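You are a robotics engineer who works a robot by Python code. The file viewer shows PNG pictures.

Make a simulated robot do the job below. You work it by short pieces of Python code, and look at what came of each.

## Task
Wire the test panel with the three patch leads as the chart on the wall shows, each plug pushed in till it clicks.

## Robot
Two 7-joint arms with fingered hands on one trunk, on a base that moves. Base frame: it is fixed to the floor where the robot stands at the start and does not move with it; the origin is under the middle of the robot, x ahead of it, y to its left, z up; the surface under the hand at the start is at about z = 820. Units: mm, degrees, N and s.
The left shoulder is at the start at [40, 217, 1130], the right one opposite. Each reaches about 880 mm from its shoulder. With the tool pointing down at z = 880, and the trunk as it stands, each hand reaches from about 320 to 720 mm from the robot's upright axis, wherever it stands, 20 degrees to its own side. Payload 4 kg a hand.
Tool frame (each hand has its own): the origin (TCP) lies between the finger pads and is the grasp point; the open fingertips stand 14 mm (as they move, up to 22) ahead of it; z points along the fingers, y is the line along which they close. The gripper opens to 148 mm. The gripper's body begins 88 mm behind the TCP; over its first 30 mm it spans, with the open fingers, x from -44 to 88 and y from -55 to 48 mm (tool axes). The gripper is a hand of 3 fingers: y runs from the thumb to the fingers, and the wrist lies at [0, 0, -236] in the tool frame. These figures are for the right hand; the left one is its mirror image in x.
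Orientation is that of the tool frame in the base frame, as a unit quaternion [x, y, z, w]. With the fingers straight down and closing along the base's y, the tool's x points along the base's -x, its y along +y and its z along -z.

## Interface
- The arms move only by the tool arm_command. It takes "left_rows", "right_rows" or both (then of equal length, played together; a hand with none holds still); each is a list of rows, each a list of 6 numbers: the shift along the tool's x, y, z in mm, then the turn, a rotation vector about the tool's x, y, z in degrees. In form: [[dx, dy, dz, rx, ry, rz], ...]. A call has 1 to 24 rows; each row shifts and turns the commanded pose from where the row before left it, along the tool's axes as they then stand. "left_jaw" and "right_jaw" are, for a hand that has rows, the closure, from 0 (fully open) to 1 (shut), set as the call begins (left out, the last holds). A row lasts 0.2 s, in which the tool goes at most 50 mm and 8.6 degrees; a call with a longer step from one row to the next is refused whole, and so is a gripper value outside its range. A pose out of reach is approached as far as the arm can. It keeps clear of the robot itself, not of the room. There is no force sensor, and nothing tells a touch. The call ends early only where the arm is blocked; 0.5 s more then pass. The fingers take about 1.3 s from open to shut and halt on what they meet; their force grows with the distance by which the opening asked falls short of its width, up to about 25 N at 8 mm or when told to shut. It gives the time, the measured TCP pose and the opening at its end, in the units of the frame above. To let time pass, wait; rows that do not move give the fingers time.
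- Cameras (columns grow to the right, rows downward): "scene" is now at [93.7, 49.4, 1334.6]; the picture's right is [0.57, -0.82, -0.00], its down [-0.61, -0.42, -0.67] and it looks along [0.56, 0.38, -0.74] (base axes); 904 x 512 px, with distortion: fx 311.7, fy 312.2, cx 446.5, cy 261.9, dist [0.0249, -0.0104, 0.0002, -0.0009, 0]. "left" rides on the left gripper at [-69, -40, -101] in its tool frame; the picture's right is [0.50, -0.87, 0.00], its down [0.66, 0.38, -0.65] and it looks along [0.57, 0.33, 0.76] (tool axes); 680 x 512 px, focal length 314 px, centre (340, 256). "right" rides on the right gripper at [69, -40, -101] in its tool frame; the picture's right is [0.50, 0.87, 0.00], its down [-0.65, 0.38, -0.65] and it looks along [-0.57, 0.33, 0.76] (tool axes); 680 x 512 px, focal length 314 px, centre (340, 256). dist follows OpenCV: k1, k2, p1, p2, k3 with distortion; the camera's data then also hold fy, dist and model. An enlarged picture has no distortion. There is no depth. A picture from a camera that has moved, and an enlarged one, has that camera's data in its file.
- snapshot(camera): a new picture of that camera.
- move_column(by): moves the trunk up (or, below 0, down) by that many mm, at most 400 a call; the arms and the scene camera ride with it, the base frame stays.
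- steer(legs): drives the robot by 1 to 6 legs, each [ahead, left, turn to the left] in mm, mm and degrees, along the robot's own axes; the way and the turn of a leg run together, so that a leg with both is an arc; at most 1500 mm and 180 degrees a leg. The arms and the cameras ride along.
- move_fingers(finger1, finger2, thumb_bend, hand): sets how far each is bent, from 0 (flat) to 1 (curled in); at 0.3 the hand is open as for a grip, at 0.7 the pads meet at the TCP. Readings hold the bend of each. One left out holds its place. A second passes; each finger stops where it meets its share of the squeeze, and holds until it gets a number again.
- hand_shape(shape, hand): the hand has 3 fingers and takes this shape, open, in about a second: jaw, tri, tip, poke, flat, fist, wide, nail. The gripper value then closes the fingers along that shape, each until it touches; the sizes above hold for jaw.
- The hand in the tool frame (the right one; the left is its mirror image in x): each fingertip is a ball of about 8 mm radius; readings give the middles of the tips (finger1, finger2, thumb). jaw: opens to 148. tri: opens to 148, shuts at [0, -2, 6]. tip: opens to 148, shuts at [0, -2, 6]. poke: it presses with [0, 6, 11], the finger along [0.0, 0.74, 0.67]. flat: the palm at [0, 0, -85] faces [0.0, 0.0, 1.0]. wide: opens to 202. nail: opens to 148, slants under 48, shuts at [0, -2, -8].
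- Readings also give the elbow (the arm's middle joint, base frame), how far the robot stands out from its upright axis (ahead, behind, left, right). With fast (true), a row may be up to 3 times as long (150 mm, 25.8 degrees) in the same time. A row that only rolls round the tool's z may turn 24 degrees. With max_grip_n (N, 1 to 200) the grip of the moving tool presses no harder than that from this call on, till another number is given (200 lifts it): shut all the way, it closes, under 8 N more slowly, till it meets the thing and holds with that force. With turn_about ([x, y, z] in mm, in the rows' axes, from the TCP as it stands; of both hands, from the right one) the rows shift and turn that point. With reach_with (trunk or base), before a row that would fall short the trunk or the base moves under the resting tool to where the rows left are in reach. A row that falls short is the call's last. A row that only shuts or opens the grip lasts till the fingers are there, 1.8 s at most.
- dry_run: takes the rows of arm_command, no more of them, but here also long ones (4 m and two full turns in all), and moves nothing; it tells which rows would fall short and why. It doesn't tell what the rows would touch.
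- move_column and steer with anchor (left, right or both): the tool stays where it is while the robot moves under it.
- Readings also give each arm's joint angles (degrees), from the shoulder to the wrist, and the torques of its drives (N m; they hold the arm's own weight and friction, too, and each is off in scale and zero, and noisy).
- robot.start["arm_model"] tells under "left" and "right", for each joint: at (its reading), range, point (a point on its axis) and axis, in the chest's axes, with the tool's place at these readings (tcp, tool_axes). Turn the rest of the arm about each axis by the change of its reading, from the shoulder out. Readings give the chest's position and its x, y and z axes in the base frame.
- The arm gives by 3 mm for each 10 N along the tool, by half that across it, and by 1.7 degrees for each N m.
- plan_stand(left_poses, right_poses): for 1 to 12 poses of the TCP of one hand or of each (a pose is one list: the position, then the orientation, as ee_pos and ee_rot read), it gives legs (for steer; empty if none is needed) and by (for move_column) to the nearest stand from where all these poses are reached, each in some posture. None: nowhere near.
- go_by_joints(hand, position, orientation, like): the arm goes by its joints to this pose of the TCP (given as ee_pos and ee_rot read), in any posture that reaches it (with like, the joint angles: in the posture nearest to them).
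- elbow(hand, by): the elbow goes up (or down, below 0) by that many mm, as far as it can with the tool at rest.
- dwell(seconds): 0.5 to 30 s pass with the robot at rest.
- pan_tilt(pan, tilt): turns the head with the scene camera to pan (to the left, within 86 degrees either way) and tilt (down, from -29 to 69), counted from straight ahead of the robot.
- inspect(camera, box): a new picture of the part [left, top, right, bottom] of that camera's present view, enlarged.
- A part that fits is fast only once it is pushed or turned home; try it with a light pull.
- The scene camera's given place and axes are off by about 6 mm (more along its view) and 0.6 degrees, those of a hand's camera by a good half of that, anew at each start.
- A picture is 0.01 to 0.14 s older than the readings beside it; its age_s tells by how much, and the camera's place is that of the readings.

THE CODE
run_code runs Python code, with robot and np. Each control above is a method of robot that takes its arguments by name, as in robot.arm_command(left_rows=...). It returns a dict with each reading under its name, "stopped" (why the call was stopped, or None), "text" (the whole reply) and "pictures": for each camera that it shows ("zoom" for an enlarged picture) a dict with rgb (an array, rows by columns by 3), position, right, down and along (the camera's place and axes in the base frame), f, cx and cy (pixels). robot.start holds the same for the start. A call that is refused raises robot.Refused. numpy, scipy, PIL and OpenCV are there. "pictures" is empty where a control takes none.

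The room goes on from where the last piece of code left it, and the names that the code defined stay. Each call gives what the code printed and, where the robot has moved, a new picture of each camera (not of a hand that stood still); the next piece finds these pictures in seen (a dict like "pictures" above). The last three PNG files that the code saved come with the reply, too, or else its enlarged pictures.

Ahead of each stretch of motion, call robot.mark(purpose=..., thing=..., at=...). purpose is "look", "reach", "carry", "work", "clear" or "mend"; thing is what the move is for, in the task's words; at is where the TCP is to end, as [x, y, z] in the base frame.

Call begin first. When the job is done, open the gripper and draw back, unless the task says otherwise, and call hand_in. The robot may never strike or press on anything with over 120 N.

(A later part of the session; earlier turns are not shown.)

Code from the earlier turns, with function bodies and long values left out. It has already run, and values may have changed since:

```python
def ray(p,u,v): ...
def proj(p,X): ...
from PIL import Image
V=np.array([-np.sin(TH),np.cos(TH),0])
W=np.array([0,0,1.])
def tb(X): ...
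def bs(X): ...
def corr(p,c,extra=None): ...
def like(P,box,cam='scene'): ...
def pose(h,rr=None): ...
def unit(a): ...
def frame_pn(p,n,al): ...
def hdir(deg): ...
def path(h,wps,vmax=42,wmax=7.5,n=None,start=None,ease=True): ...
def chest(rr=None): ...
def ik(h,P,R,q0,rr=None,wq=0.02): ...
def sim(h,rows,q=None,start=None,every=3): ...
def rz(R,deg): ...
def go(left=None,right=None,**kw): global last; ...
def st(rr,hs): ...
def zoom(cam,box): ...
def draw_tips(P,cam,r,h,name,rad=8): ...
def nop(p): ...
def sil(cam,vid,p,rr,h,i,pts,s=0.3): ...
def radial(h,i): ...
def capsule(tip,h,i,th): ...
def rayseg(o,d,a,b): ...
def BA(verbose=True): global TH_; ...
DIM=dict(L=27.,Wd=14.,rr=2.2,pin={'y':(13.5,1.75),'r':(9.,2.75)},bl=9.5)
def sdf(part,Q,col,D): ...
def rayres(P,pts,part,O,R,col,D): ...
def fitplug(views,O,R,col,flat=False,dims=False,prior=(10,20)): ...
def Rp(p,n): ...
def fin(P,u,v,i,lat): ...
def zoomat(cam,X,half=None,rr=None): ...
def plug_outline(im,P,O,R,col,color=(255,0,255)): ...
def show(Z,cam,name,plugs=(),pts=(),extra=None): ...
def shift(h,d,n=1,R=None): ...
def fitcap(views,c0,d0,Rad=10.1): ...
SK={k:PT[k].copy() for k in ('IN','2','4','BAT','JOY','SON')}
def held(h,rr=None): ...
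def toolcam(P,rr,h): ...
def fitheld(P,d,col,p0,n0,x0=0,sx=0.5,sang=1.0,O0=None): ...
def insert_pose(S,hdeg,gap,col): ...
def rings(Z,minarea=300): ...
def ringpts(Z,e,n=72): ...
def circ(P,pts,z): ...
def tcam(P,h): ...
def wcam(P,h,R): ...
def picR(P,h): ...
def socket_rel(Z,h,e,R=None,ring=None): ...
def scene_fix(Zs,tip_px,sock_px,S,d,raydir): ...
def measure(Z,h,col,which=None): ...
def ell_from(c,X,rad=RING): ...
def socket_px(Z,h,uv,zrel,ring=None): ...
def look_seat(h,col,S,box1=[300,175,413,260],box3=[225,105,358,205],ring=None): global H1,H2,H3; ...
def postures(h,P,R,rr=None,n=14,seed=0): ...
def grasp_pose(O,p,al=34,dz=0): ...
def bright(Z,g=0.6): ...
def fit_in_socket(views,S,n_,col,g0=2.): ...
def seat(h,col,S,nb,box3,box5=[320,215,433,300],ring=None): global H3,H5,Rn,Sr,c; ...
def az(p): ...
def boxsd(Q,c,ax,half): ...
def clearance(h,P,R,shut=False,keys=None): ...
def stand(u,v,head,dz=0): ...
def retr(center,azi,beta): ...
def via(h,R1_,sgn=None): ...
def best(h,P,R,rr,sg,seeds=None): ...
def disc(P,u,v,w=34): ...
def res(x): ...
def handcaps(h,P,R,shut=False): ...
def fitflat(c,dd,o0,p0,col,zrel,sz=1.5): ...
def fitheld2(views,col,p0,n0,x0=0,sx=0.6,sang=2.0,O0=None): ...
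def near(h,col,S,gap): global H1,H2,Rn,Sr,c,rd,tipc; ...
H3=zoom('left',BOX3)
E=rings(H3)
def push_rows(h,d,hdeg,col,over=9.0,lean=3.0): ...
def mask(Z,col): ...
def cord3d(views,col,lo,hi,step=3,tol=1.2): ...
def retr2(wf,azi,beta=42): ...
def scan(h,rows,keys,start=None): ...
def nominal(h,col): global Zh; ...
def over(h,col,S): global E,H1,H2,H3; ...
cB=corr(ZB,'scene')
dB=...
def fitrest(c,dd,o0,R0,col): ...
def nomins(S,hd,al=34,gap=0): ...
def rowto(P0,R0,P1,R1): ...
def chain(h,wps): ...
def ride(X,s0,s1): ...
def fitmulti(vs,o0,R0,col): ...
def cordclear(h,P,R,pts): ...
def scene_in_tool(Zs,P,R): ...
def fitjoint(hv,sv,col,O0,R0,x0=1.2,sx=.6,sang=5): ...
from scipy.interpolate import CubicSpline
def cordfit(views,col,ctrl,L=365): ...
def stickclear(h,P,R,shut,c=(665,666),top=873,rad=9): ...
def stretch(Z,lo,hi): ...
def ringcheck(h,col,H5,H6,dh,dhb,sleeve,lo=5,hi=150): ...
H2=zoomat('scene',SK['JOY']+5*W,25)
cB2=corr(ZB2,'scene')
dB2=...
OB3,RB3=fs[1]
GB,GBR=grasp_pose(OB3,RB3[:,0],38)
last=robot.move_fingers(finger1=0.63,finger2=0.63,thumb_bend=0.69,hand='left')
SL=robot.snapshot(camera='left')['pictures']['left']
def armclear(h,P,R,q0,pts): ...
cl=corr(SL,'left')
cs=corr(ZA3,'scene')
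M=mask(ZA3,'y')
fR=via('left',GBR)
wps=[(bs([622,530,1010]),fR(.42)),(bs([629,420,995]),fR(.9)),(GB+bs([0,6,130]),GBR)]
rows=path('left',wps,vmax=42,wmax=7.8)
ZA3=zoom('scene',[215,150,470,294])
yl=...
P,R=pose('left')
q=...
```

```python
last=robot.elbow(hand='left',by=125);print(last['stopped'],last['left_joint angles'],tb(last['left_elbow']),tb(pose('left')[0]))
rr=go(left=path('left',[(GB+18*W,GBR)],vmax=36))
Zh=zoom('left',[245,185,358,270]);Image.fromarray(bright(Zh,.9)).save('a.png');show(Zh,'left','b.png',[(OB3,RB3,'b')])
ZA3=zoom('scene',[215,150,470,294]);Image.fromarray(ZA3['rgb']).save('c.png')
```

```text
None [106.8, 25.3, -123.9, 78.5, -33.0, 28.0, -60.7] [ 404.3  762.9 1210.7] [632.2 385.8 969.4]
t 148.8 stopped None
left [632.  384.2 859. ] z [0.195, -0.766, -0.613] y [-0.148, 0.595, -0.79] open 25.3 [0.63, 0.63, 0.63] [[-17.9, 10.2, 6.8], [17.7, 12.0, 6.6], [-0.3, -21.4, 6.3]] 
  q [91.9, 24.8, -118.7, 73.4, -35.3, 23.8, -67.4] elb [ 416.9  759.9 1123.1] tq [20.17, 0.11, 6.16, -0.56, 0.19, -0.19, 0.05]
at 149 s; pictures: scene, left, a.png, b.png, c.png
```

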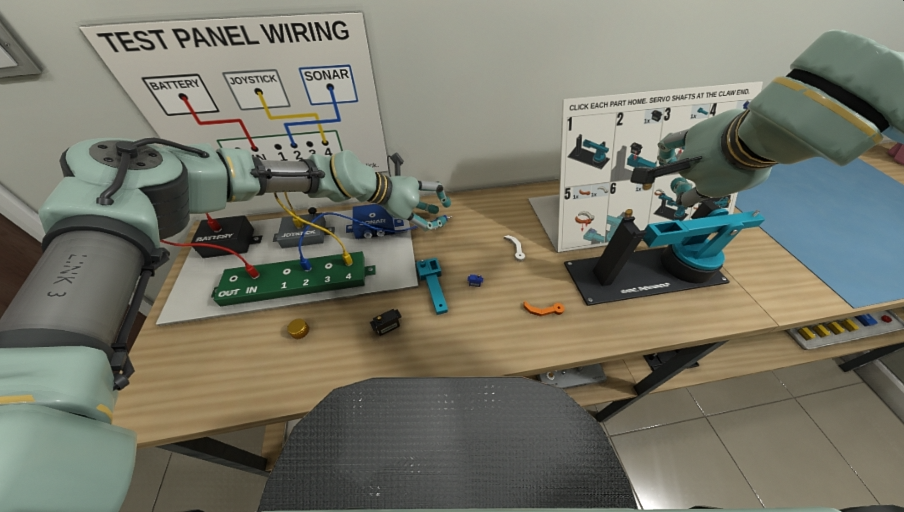

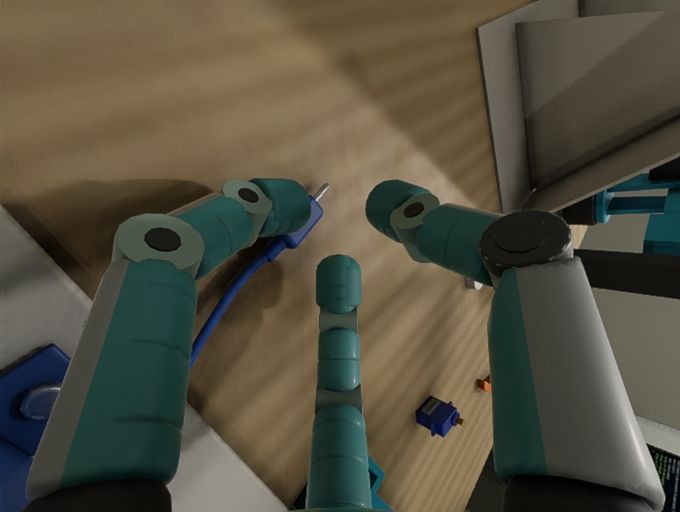

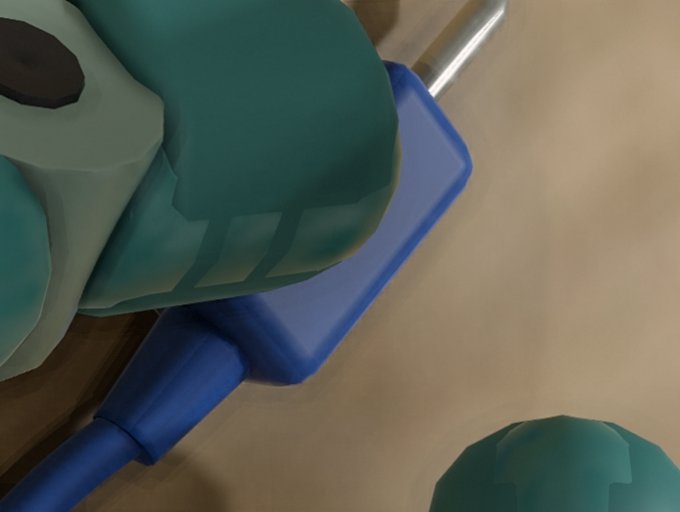

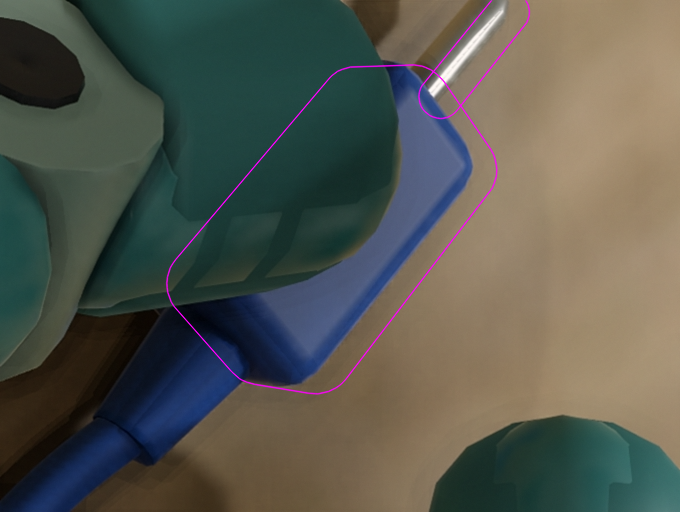

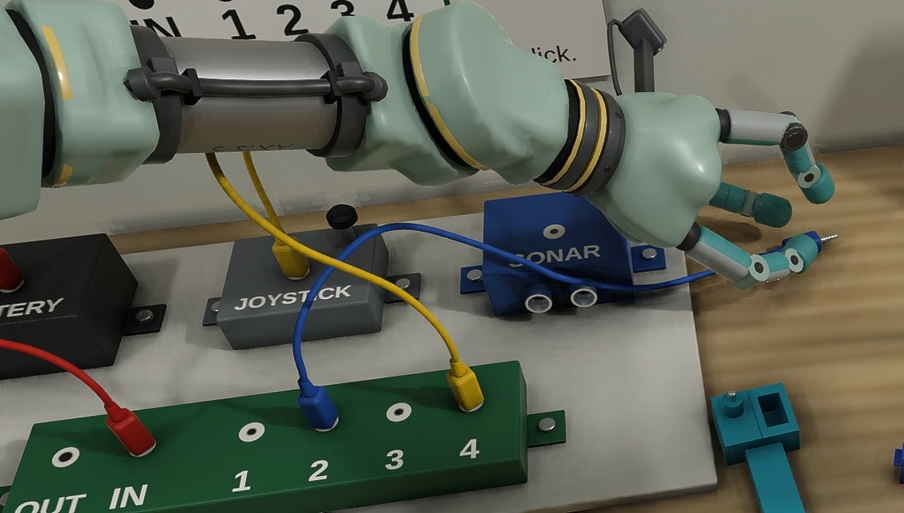

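```python
cH=corr(Zh,'left')
dH={'b':[(386,60),(405,64),(435,100),(465,146),(472,170),(440,218),(380,293),(318,370),(295,385),(255,381)],'p':[(415,65),(460,12),(503,20),(440,95)]}
fs=fitmulti([(cB,dB),(cB2,dB2),(cH,dH)],OB3,RB3,'b')
for o,r_ in fs: print(tb(o),az(r_[:,0]),'pitch',np.degrees(np.arcsin(r_[2,0])),'roll',np.degrees(np.arcsin(r_[2,1])))
OB4,RB4=fs[2];show(Zh,'left','a.png',[(OB4,RB4,'b')])
P,R=pose('left');G4,G4R=grasp_pose(OB4,RB4[:,0],37);print('to go',tb(G4-P),'tool az',az(R[:,2]),'x tilt',np.degrees(np.arcsin(R[2,0])),clearance('left',G4,G4R,keys=['son','wall']))
print('tips z',[(P+R@t)[2].round(1) for t in np.array(last['left_fingertips'])])
Image.fromarray(bright(zoomat('scene',bs([625,450,860]),50),.8)).save('b.png')
```

```text
res [-0.7 -0.2 -0.7  0.  -1.   0.2 -1.5 -1.  -0.7 -1.6  0.1 -1.4 -1.4 -0.4 -0.8  0.1 -0.4 -0.1 -0.3  0.8 -1.  -0.   0.9  0.6  0.3 -0.4 -1.4 -0.4 -0.4
 -1.4 -2.5 -3.1 -0.7 -0.3 -0.1 -0.6  0.1 -0.2 -0.   0.  -0.7 -1.3 -1.2 -1.2 -0.6 -0.7] sd [2.3 0.4 0.3]
[638.7 364.5 826.5] 283.76542501300173 pitch 0.03486268898486683 roll 1.296888533016314
[636.7 364.5 826.5] 283.76542501300173 pitch 0.03486268898486683 roll 1.296888533016314
[637.8 366.4 826.5] 283.76542501300173 pitch 0.03486268898486683 roll 1.296888533016314
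to go [  1.7  -0.9 -19. ] tool az 284.2505124816769 x tilt -0.1237385630887076 {'son': np.float64(4.3), 'wall': np.float64(29.3)}
tips z [np.float64(846.8), np.float64(845.4), np.float64(872.1)]
at 149 s; pictures: a.png, b.png
```

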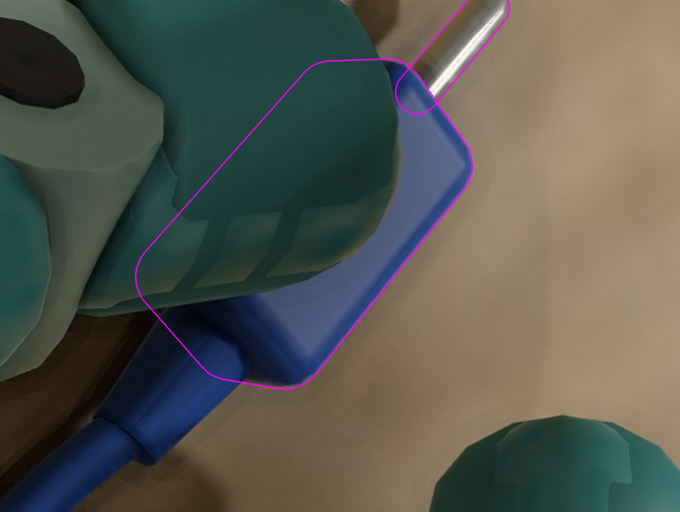

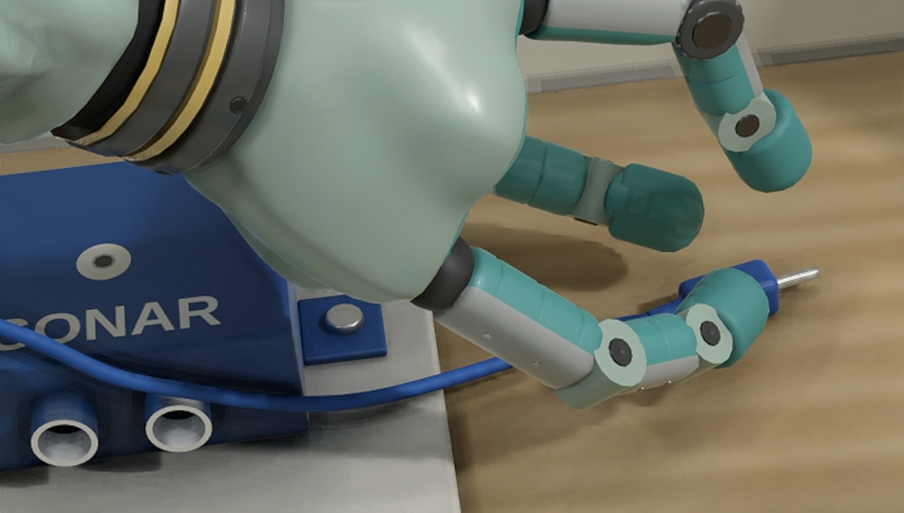

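```python
G4,G4R=grasp_pose(OB4,RB4[:,0],37.5);G4=G4-0.9*G4R[:,0]-0.6*W
rr=go(left=path('left',[(G4,G4R)],n=3));nominal('left','b');print('aim',tb(G4))
Image.fromarray(bright(zoomat('scene',bs([625,450,860]),50),.8)).save('b.png')
```

```text
t 149.8 stopped None
left [634.6 382.6 839.9] z [0.19, -0.77, -0.61] y [-0.146, 0.592, -0.793] open 25.3 [0.63, 0.63, 0.63] [[-17.9, 10.2, 6.8], [18.3, 9.6, 6.0], [-0.3, -21.4, 6.3]] 
  q [88.1, 24.1, -116.0, 69.7, -35.8, 25.7, -71.0] elb [ 416.7  752.2 1104. ] tq [18.63, -0.77, 5.64, -0.59, 0.11, -0.04, 0.02]
aim [634.6 383.4 839.5]
at 150 s; pictures: scene, left, a.png, b.png
```

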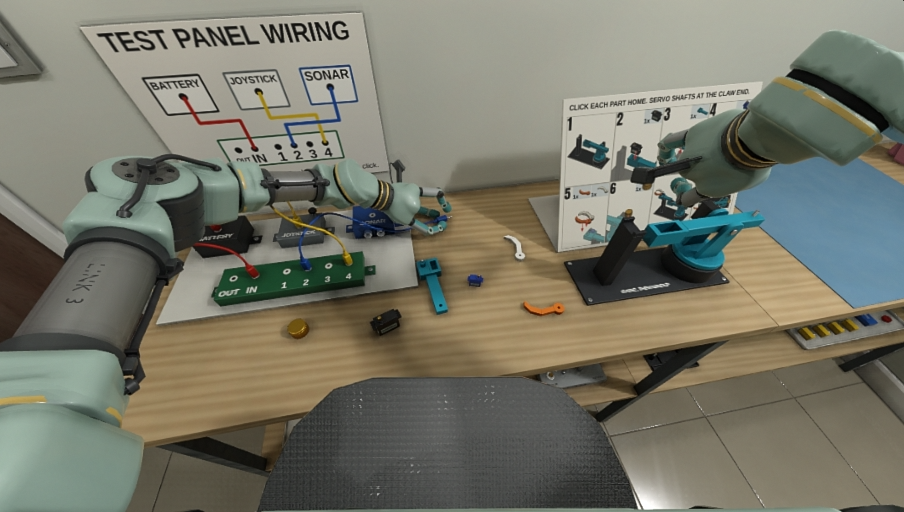

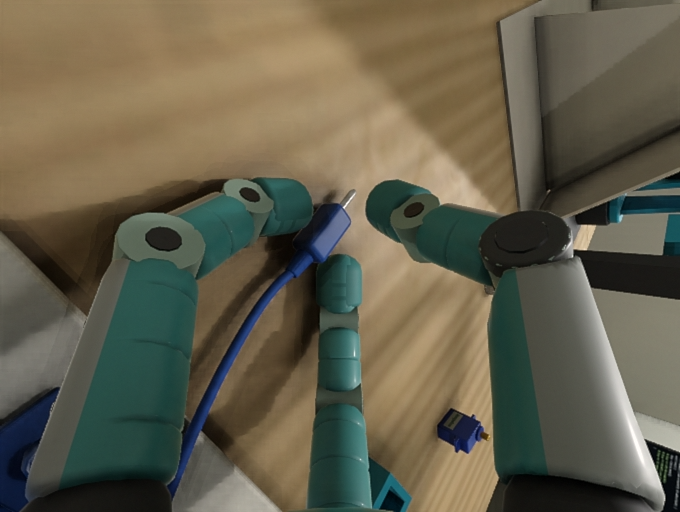

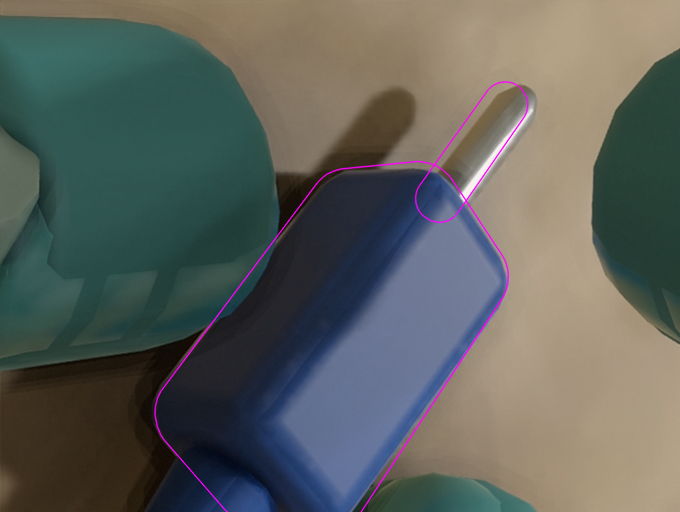

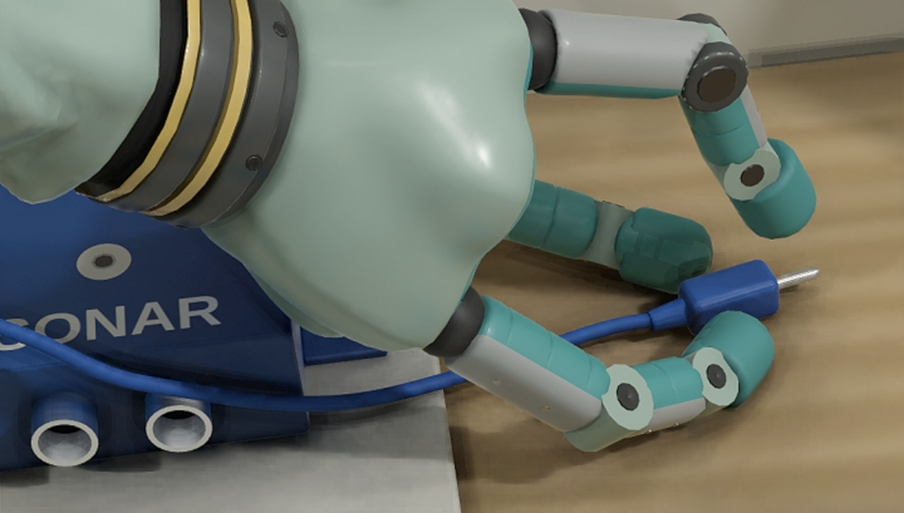

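```python
rr=go(left=[[0]*6],left_jaw=1.0)
nominal('left','b')
if 4<last['left_grip_width']<9:
    robot.mark(purpose='carry',thing='blue plug to SONAR',at=[float(x) for x in nomins(SK['SON'],245,30,30)[0].round()])
    rr=go(left=shift('left',[0,1,10],1)+shift('left',[-2,12,48],2))
    P,R=pose('left');H1=zoom('left',[267,175,380,260]);H1b=zoom('left',[267,215,380,300]);Zs=zoomat('scene',P+R@[0,0,12],25)
    Image.fromarray(bright(H1,.7)).save('a.png');Image.fromarray(bright(H1b,.55)).save('b.png');Image.fromarray(bright(Zs,.8)).save('c.png')
```

```text
t 151.6 stopped None
left [636.2 381.1 840.7] z [0.188, -0.77, -0.61] y [-0.147, 0.592, -0.793] open 6.0 [0.69, 0.68, 0.74] [[-10.1, 3.4, 5.3], [11.8, 5.4, 4.8], [0.0, -2.2, 2.9]] 
  q [88.0, 24.0, -116.0, 69.6, -35.7, 25.7, -71.0] elb [ 416.7  752.2 1104. ] tq [19.87, 0.16, 6.24, -0.52, 0.19, -0.15, 0.02]
t 152.8 stopped None
left [634.1 394.2 897.6] z [0.189, -0.77, -0.61] y [-0.149, 0.591, -0.792] open 6.0 [0.69, 0.68, 0.74] [[-10.1, 3.4, 5.3], [11.8, 5.4, 4.8], [0.0, -2.2, 2.9]] 
  q [96.3, 26.6, -119.7, 75.4, -33.9, 26.5, -67.8] elb [ 411.3  767.4 1152.6] tq [19.26, -0.78, 6.53, -1.5, 0.2, -0.08, -0.02]
at 153 s; pictures: scene, left, a.png, b.png, c.png
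```

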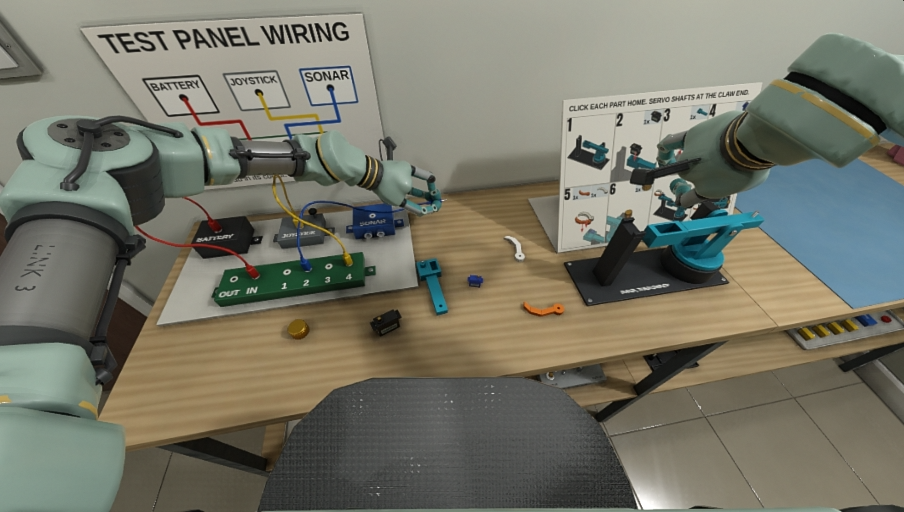

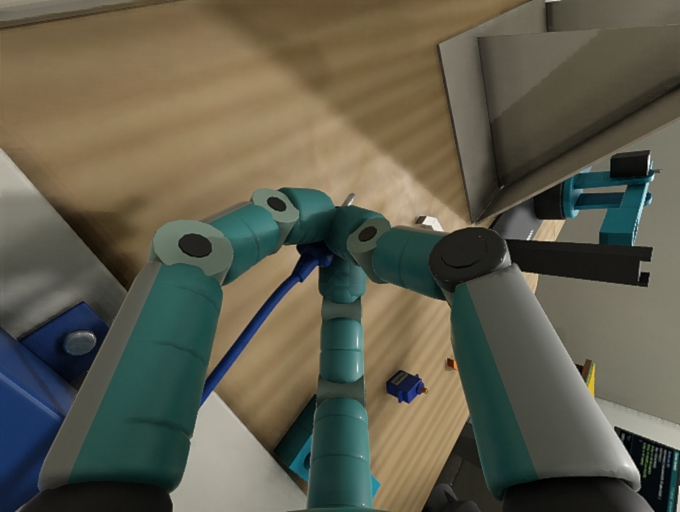

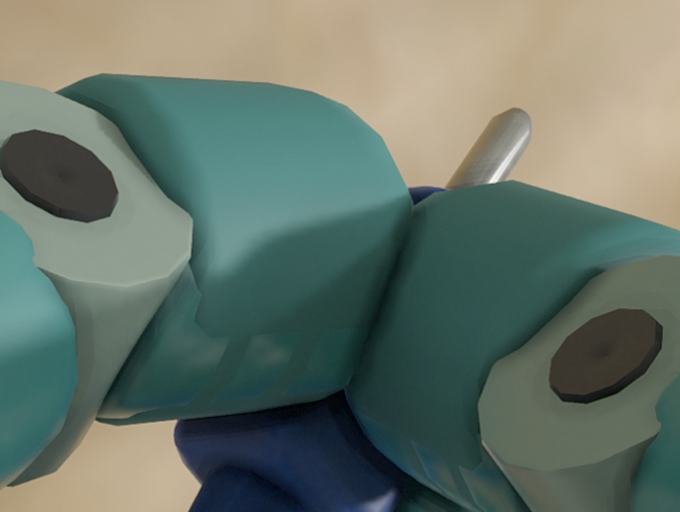

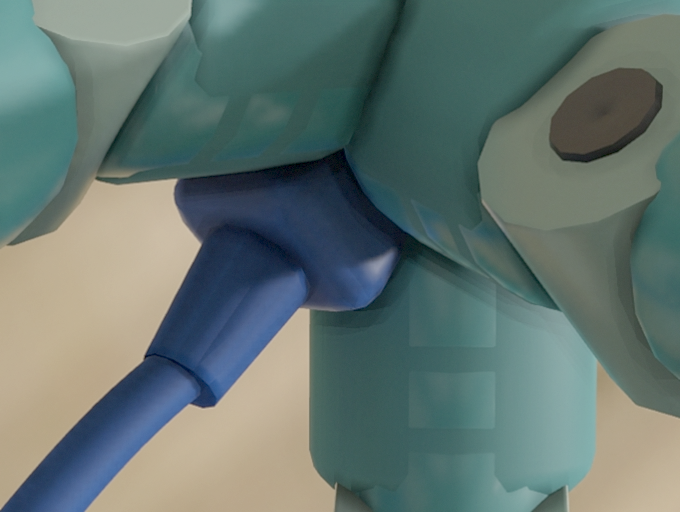

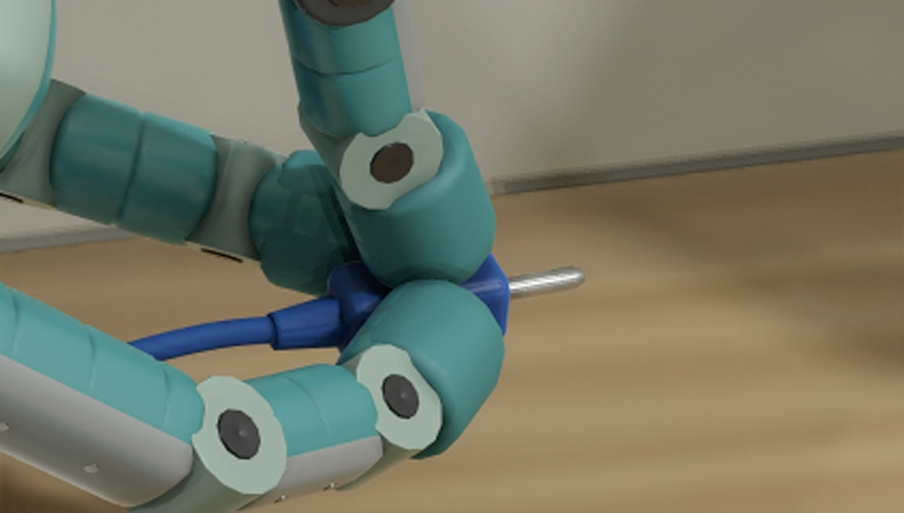

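```python
Rn=picR(H1,'left');inR0=frame_pn(V,W,32).T@Rp(V,W)
dh={'b':[(412,188),(430,186),(444,188),(175,428),(181,458)],'p':[(450,181),(494,118),(515,108),(532,123),(526,146),(503,178)]}
dhb={'b':[(400,252),(385,287),(368,305),(350,311),(310,309),(175,190),(185,224)]}
ds={'b':[(493,255),(508,281),(508,320),(330,275),(342,264)],'p':[(520,276),(565,267),(585,277),(570,288),(520,297)]}
inO,inR,off=fitjoint([(tcam(H1,'left'),dh,None),(tcam(H1b,'left'),dhb,(181,380))],[(scene_in_tool(Zs,P,Rn),ds,(273,331))],'b',np.array([1.2,.5,22.]),inR0,x0=1.0,sx=.5)
im=bright(H1,.7);plug_outline(im,tcam(H1,'left'),inO,inR,'b');Image.fromarray(im).save('a.png')
im=bright(Zs,.8);plug_outline(im,scene_in_tool(Zs,P,Rn),inO+off,inR,'b');Image.fromarray(im).save('b.png')
for hd in (230,245,255):
    Pj,Rj=insert_pose(SK['SON'],hd,18,'b');fR=via('left',Rj)
    wps=[(bs([630,440,950]),fR(.45)),(Pj+bs([0,-20,45]),fR(.92)),(Pj,Rj)]
    rows=path('left',wps,vmax=36,wmax=7.5);print(hd,len(rows),scan('left',rows,['wall','son']));sim('left',rows,every=5)
    print(robot.dry_run(left_rows=rows+shift('left',[0,0,-42],1,Rj))['text'].split('\n')[0])
```

```text
res [-0.3  0.1 -0.2 -0.7 -0.2 -0.7 -1.1  0.2  0.3 -0.7 -1.6 -2.9  0.5  0.1 -0.3  0.2 -0.9  0.3  0.7 -1.4 -0.2 -0.6  0.3 -0.6 -0.1 -1.  -0.6  0.7 -0.8
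 -1.1  1.2  0.7] 
sd [0.2 0.1 0.3 1.8 0.2 0.2 1.1 0.5 0.9] off [ 0.5  0.9 -0.1] 
 O [ 2.   0.6 21.6] p [0.013, -0.526, 0.851] n [0.049, -0.849, -0.526] pinch x 1.78 rot [ 2.8  0.3 -0.8]
230 15 {'son': 22.6, 'wall': 28.3}
0 [633.6 397.3 903.6] q [  98.   25. -122.   74.  -35.   30.  -68.] e 0.0 elb [ 414.  758. 1164.] wr [ 592.  572. 1056.]
5 [630.2 434.6 947.9] q [ 115.   12. -138.   67.  -49.   55.  -75.] e 0.0 elb [ 398.  681. 1263.] wr [ 601.  515. 1168.]
10 [630.4 482.1 957.7] q [ 119.    1. -145.   64.  -71.   73.  -84.] e 0.0 elb [ 381.  617. 1284.] wr [ 580.  448. 1185.]
14 [630.7 525.3 913.8] q [ 114.   -1. -145.   71.  -96.   79.  -81.] e 0.0 elb [ 390.  605. 1256.] wr [ 554.  428. 1114.]
every row is in reach
245 14 {'son': 22.6, 'wall': 27.9}
0 [633.4 397.6 904.1] q [  99.   25. -122.   74.  -35.   30.  -67.] e 0.0 elb [ 414.  757. 1167.] wr [ 592.  571. 1058.]
5 [630.  438.5 949.6] q [ 116.    9. -141.   64.  -49.   59.  -71.] e 0.0 elb [ 395.  665. 1268.] wr [ 604.  503. 1174.]
10 [633.  491.1 958.4] q [ 115.   -3. -145.   54.  -77.   87.  -83.] e 0.0 elb [ 385.  592. 1261.] wr [ 596.  426. 1182.]
13 [633.6 524.2 913.8] q [ 109.   -4. -145.   56.  -93.   92.  -82.] e 0.0 elb [ 394.  582. 1226.] wr [ 584.  410. 1114.]
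every row is in reach
255 14 {'son': 22.6, 'wall': 26.0}
0 [633.3 397.7 904.1] q [  99.   25. -123.   74.  -35.   29.  -67.] e 0.0 elb [ 414.  756. 1167.] wr [ 592.  571. 1058.]
5 [629.9 438.7 949.6] q [ 116.    8. -142.   63.  -47.   61.  -68.] e 0.0 elb [ 395.  659. 1267.] wr [ 606.  501. 1176.]
10 [634.8 491.5 958.4] q [ 111.   -5. -145.   45.  -79.   96.  -84.] e 0.0 elb [ 389.  579. 1240.] wr [ 611.  420. 1182.]
13 [635.7 523.8 913.8] q [ 105.   -7. -145.   44.  -94.  102.  -85.] e 0.0 elb [ 395.  565. 1198.] wr [ 607.  403. 1114.]
every row is in reach
at 153 s; pictures: scene, a.png, b.png
```

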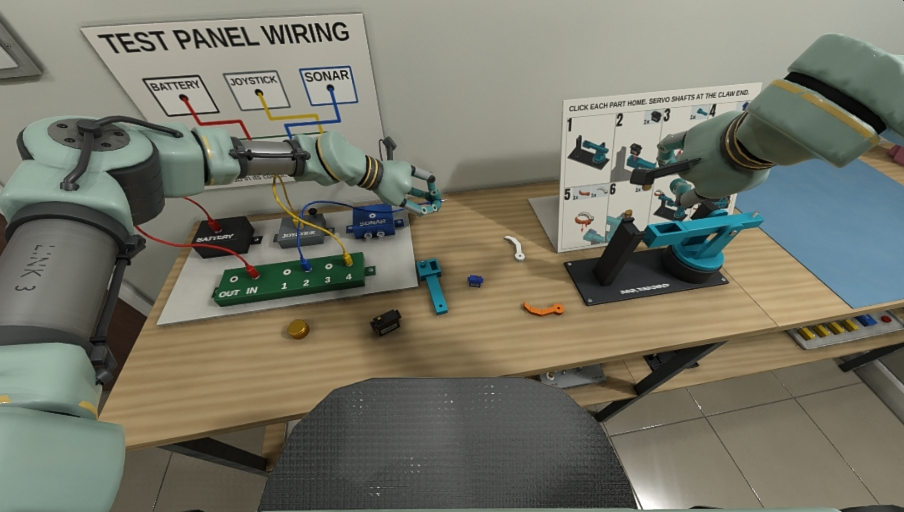

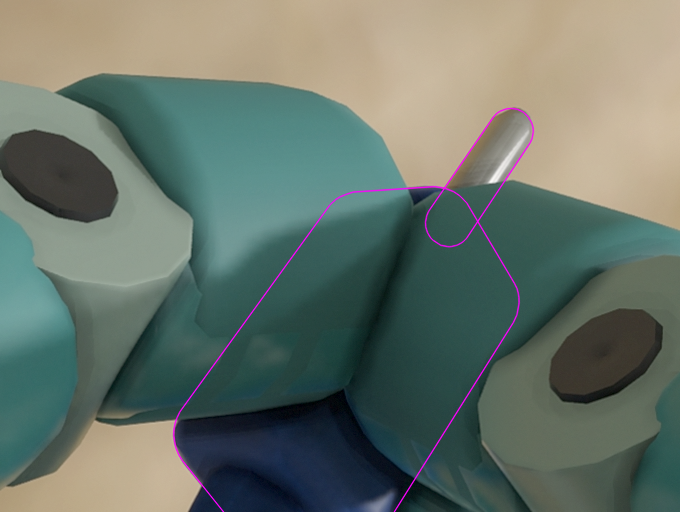

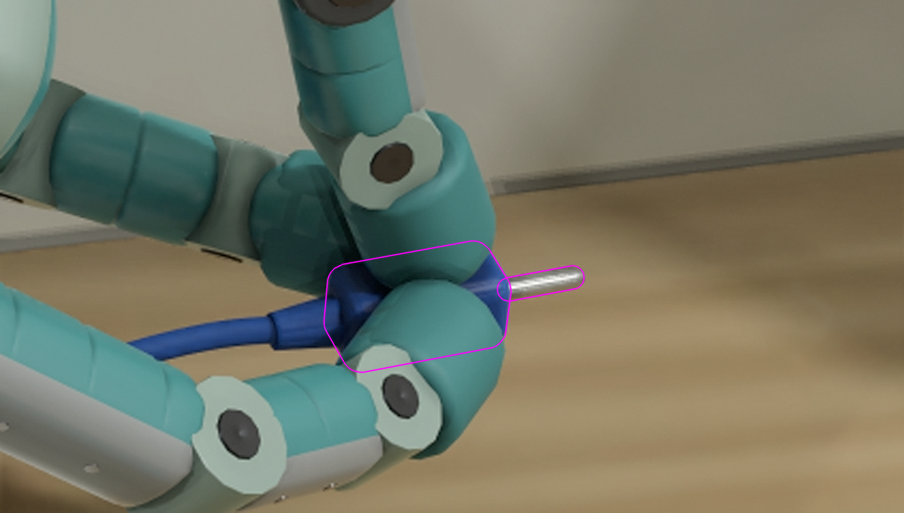

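```python
hd=245;Pj,Rj=insert_pose(SK['SON'],hd,18,'b');fR=via('left',Rj)
wps=[(bs([622,440,940]),fR(.45)),(Pj+bs([-4,-18,30]),fR(.9)),(Pj,Rj)]
rows=path('left',wps,vmax=36,wmax=7.2);print(len(rows),scan('left',rows,['wall','son']))
d_=robot.dry_run(left_rows=rows)['text'].split('\n')[0];print(d_)
if 'every row' in d_:
    robot.mark(purpose='carry',thing='blue plug to SONAR',at=[float(x) for x in Pj.round()])
    rr=go(left=rows);over('left','b',SK['SON'])
```

```text
14 {'son': 22.6, 'wall': 29.4}
every row is in reach
t 156.3 stopped None
left [634.9 524.5 915. ] z [0.219, 0.483, -0.848] y [0.319, 0.786, 0.53] open 5.4 [0.69, 0.68, 0.73] [[-10.1, 3.4, 5.3], [11.8, 5.4, 4.8], [0.0, -2.2, 2.9]] 
  q [107.0, -0.2, -134.4, 58.9, -107.4, 98.9, -82.0] elb [ 399.5  607.3 1217.1] tq [20.88, 1.55, 3.04, -3.03, -0.56, 0.0, 0.1]
[((399.8277587890625, 297.84246826171875), (99.23999786376953, 138.96218872070312), 126.30767822265625)]
at 156 s; pictures: scene, left, a.png, b.png, c.png
```

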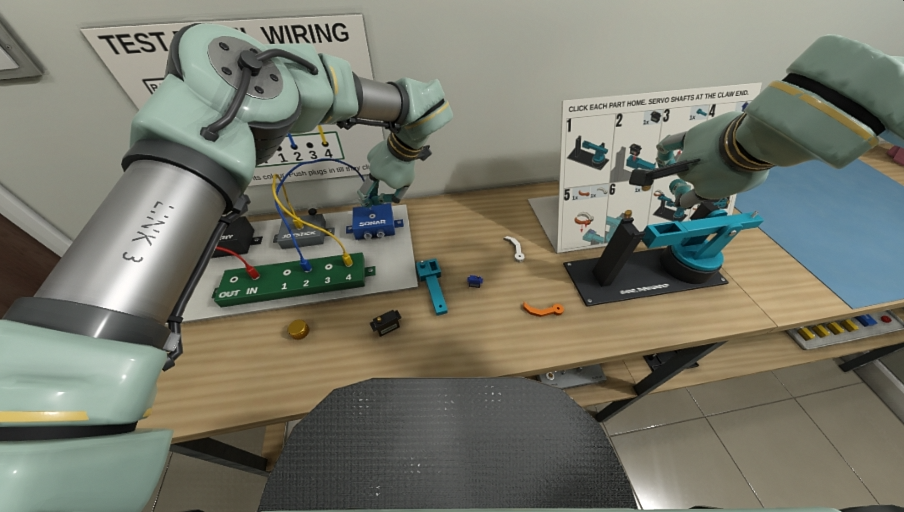

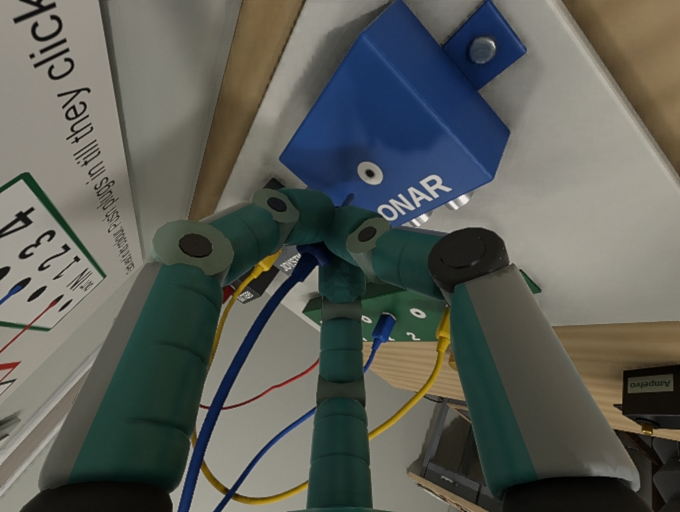

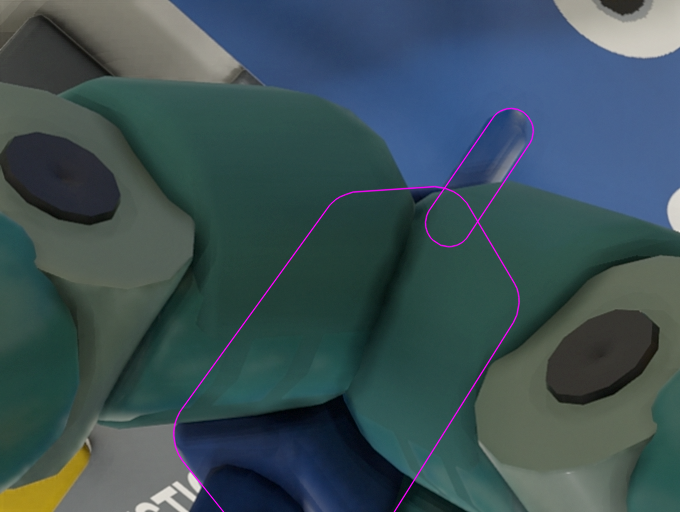

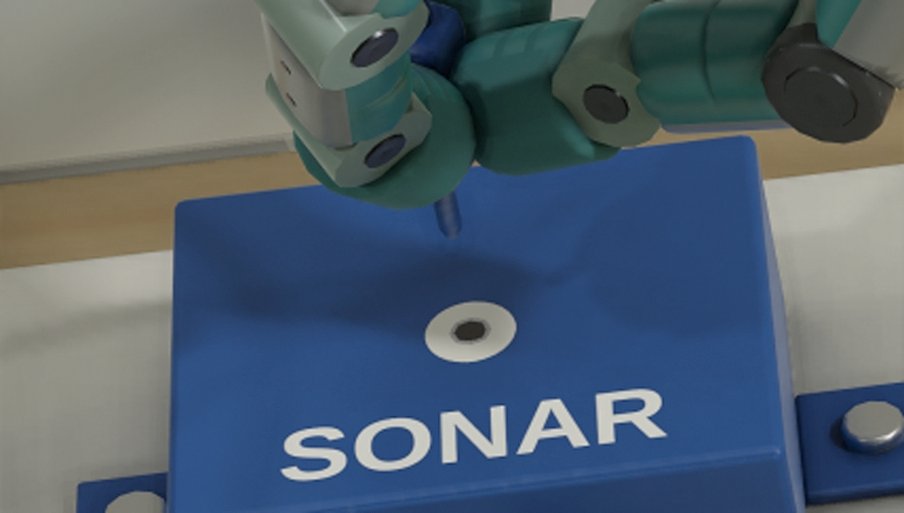

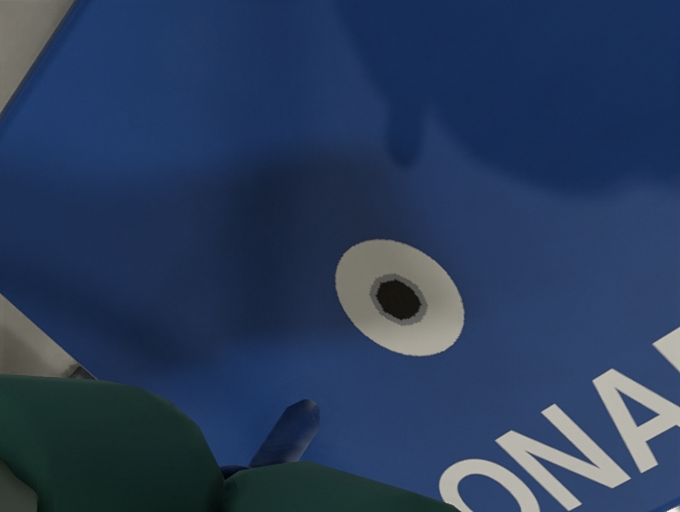

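```python
P,R=pose('left');Rn=picR(H1,'left')
Sr,sd=socket_rel(H3,'left',E[0]);l,pr=DIM['pin']['b'];tipc=Rn@(inO+(l-pr)*inR[:,0]);d=tb(tipc-Sr);print('tip ball - socket',d,sd,'socket',tb(P+Sr),'pin dir',tb(Rn@inR[:,0]).round(3).tolist())
c=wcam(H1,'left',Rn);rd=unit(tipc-c['position'])
k=scene_fix(H2,(450.5,227),(470,331),SK['SON'],tipc-Sr,rd);print(tb(tipc+k*rd-Sr))
```

```text
tip ball - socket [ 1.1 -0.7 19. ] 0.017563469973112696 socket [636.7 537.  865.8] pin dir [0.003, 0.004, -1.0]
scene: pred [450.4 228.5] seen (450.5, 227) px/mm [-4.4  4.6] slide -0.18 left [-0.7 -0.6]
[ 1.2 -0.8 19.1]
at 156 s; pictures: none, as the robot has not moved
```

```python
rr=go(left=shift('left',[-d[0],-d[1],-(d[2]-pr-3)],3,Rn));near('left','b',SK['SON'],3)
```

```text
t 157.3 stopped None
left [632.7 524.3 901.2] z [0.219, 0.483, -0.848] y [0.319, 0.786, 0.53] open 5.5 [0.69, 0.68, 0.73] [[-10.1, 3.4, 5.3], [11.8, 5.4, 4.8], [0.0, -2.2, 2.9]] 
  q [104.4, 1.1, -130.3, 59.0, -113.2, 101.5, -81.9] elb [ 404.8  610.  1199.6] tq [20.08, 0.2, 3.66, -3.01, -0.42, 0.02, 0.06]
tip ball - socket [ 0.4 -1.3  5. ] 0.13 hole px [414.  249.2]
at 157 s; pictures: scene, left, a.png, b.png
```

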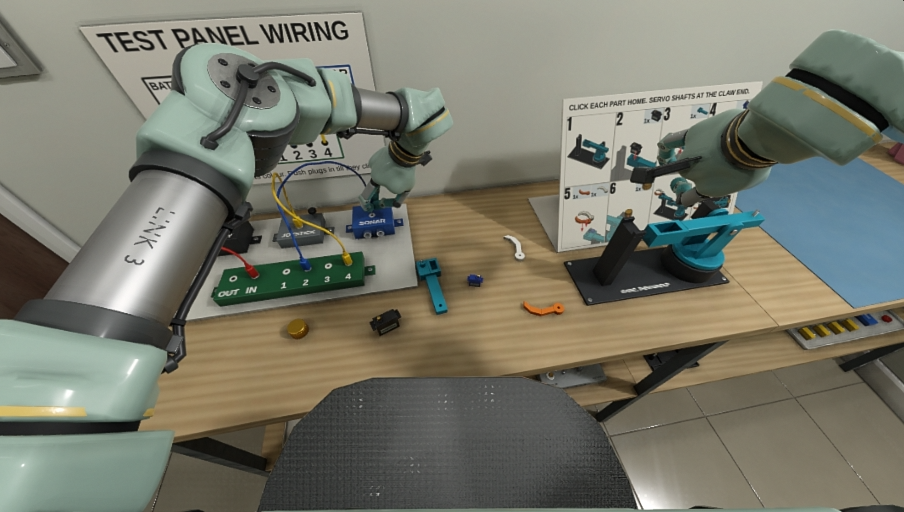

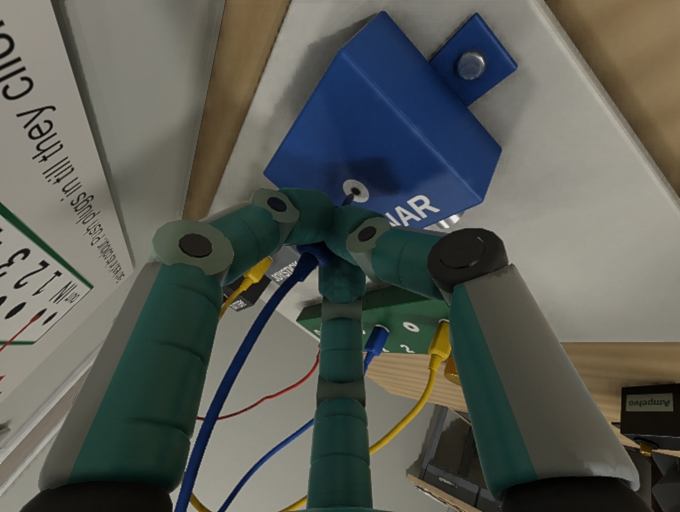

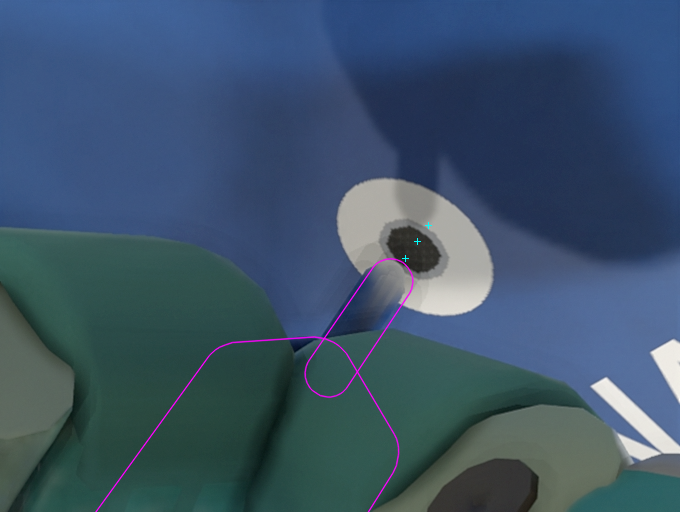

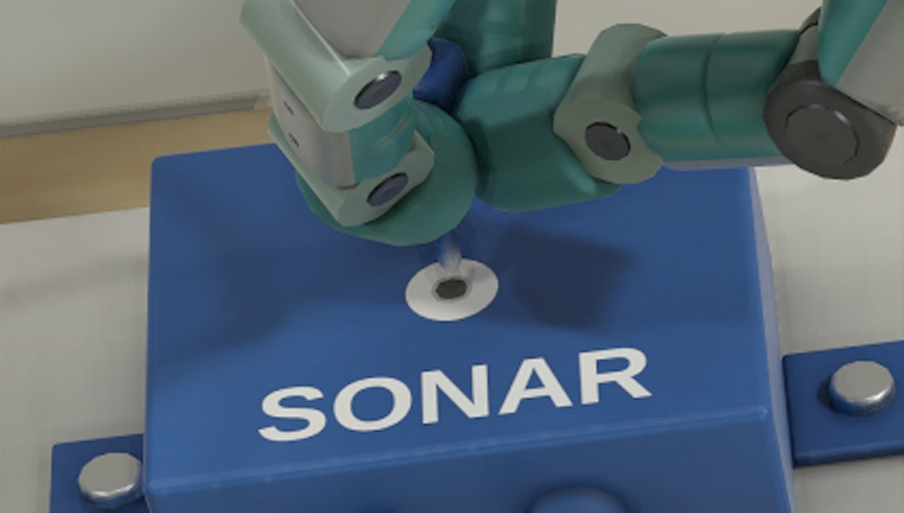

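```python
k=scene_fix(H2,(450,260),(452,288.5),SK['SON'],tipc-Sr,rd);print(tb(tipc-Sr),tb(tipc+k*rd-Sr))
for zz in (4.7,5.0,5.4):
    o_,d_=ray(c,413.5,249.5);X=o_+d_*(tipc[2]-zz-o_[2])/d_[2];print(zz,tb(tipc-X));scene_fix(H2,(450,260),(452,288.5),SK['SON'],tipc-X,rd)
```

```text
scene: pred [454.4 259.7] seen (450, 260) px/mm [-4.4  4.6] slide 0.51 left [-2.1 -2. ]
[ 0.4 -1.3  5. ] [ 0.3 -0.9  4.7]
4.7 [ 0.3 -1.   4.7]
scene: pred [452.6 262.1] seen (450, 260) px/mm [-4.4  4.6] slide 0.04 left [-2.4 -2.3]
5.0 [ 0.4 -1.3  5. ]
scene: pred [454.6 260. ] seen (450, 260) px/mm [-4.4  4.6] slide 0.51 left [-2.4 -2.3]
5.4 [ 0.5 -1.8  5.4]
scene: pred [457.3 257.1] seen (450, 260) px/mm [-4.4  4.6] slide 1.13 left [-2.3 -2.2]
at 157 s; pictures: none, as the robot has not moved
```

```python
d=np.array([0.4,-0.9,4.8])
robot.mark(purpose='work',thing='push blue plug into SONAR',at=[float(x) for x in (pose('left')[0]-17*W).round()])
rr=go(left=push_rows('left',d,hd,'b'))
H5=zoom('left',[267,175,380,260]);Image.fromarray(stretch(H5,0,130)).save('a.png')
H2=zoomat('scene',SK['SON']+5*W,25);Image.fromarray(stretch(H2,5,150)).save('b.png')
H6=zoom('left',[247,215,360,300]);im=bright(H6,.55);P,R=pose('left');Rn=picR(H6,'left');plug_outline(im,tcam(H6,'left'),inO,inR,'b');Image.fromarray(im).save('c.png')
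print('front face over socket',tb(P+Rn@inO)-np.array([636.7,537,865.8]))
```

```text
t 159.3 stopped None
left [632.7 524.9 882.1] z [0.222, 0.484, -0.846] y [0.314, 0.787, 0.532] open 5.8 [0.69, 0.68, 0.73] [[-10.1, 3.4, 5.3], [11.7, 5.5, 4.9], [0.0, -2.2, 2.9]] 
  q [101.4, 1.7, -128.5, 58.4, -116.5, 101.3, -80.7] elb [ 408.7  614.2 1184.5] tq [13.22, 3.11, 1.57, -1.6, 0.11, -0.35, 0.0]
front face over socket [-0.9 -0.4 -1.8]
at 159 s; pictures: scene, left, a.png, b.png, c.png
```

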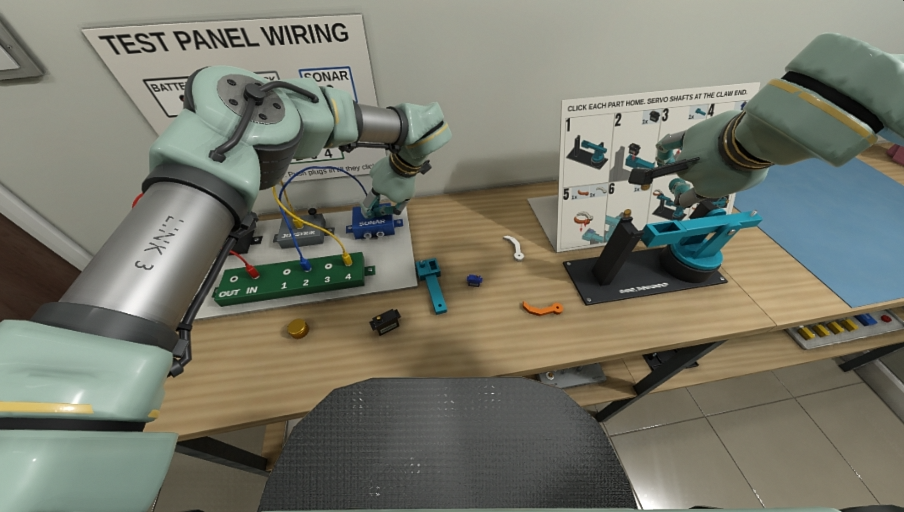

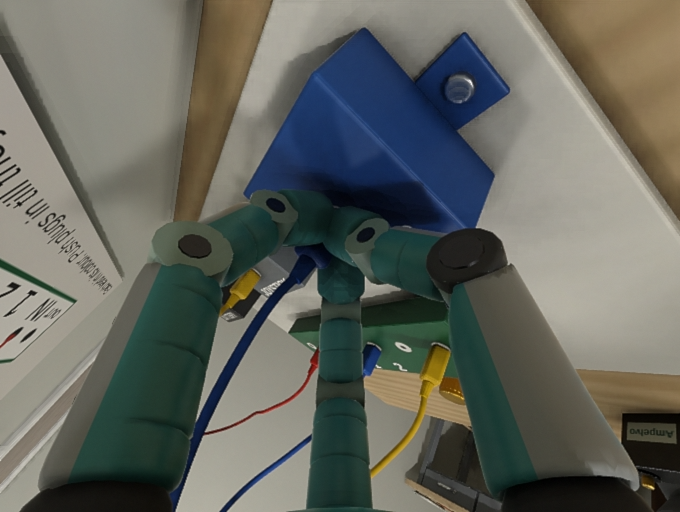

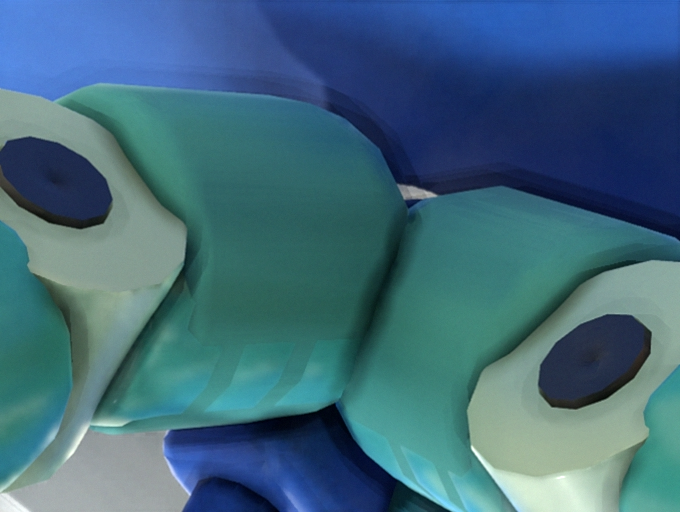

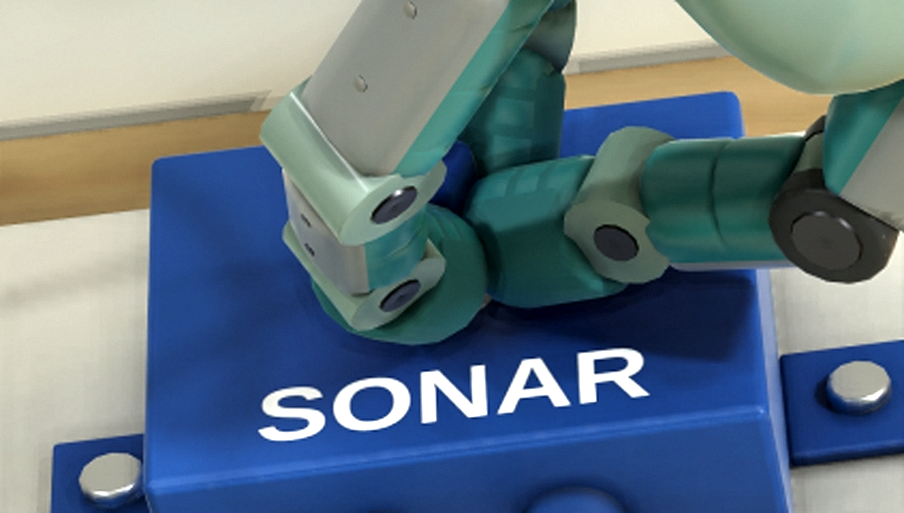

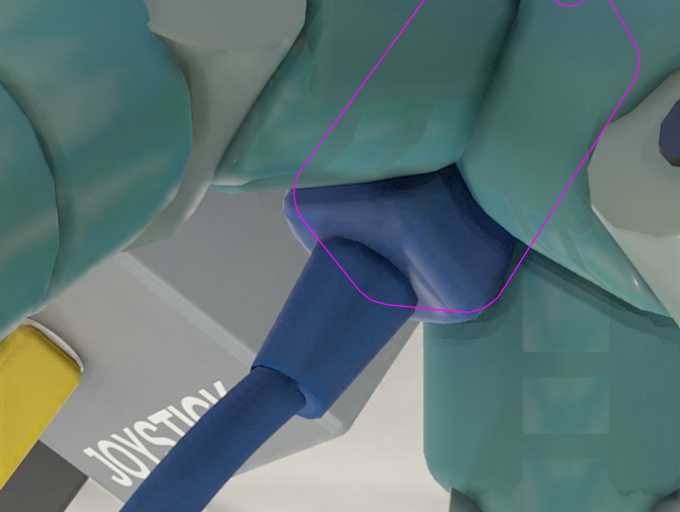

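```python
ringcheck('left','b',H5,H6,{'b':[(406,200),(420,199)]},{'b':[(513,255),(497,295),(478,317),(460,322),(422,320),(284,202),(294,235)]},(288,392),0,130)
```

```text
res [-0.2 -0.1 -3.2  1.2  0.8 -0.6 -0.4 -0.7 -0.1  1.1 -1.3] 
sd [0.3 0.4 0.6 1.4 1.2 0.9 1.5 1.5 1.5] off [0. 0. 0.] 
 O [ 2.5  1.8 21.7] p [0.007, -0.531, 0.847] n [0.05, -0.846, -0.531] pinch x 2.33 rot [0.  0.1 1. ]
at 159 s; pictures: a.png
```

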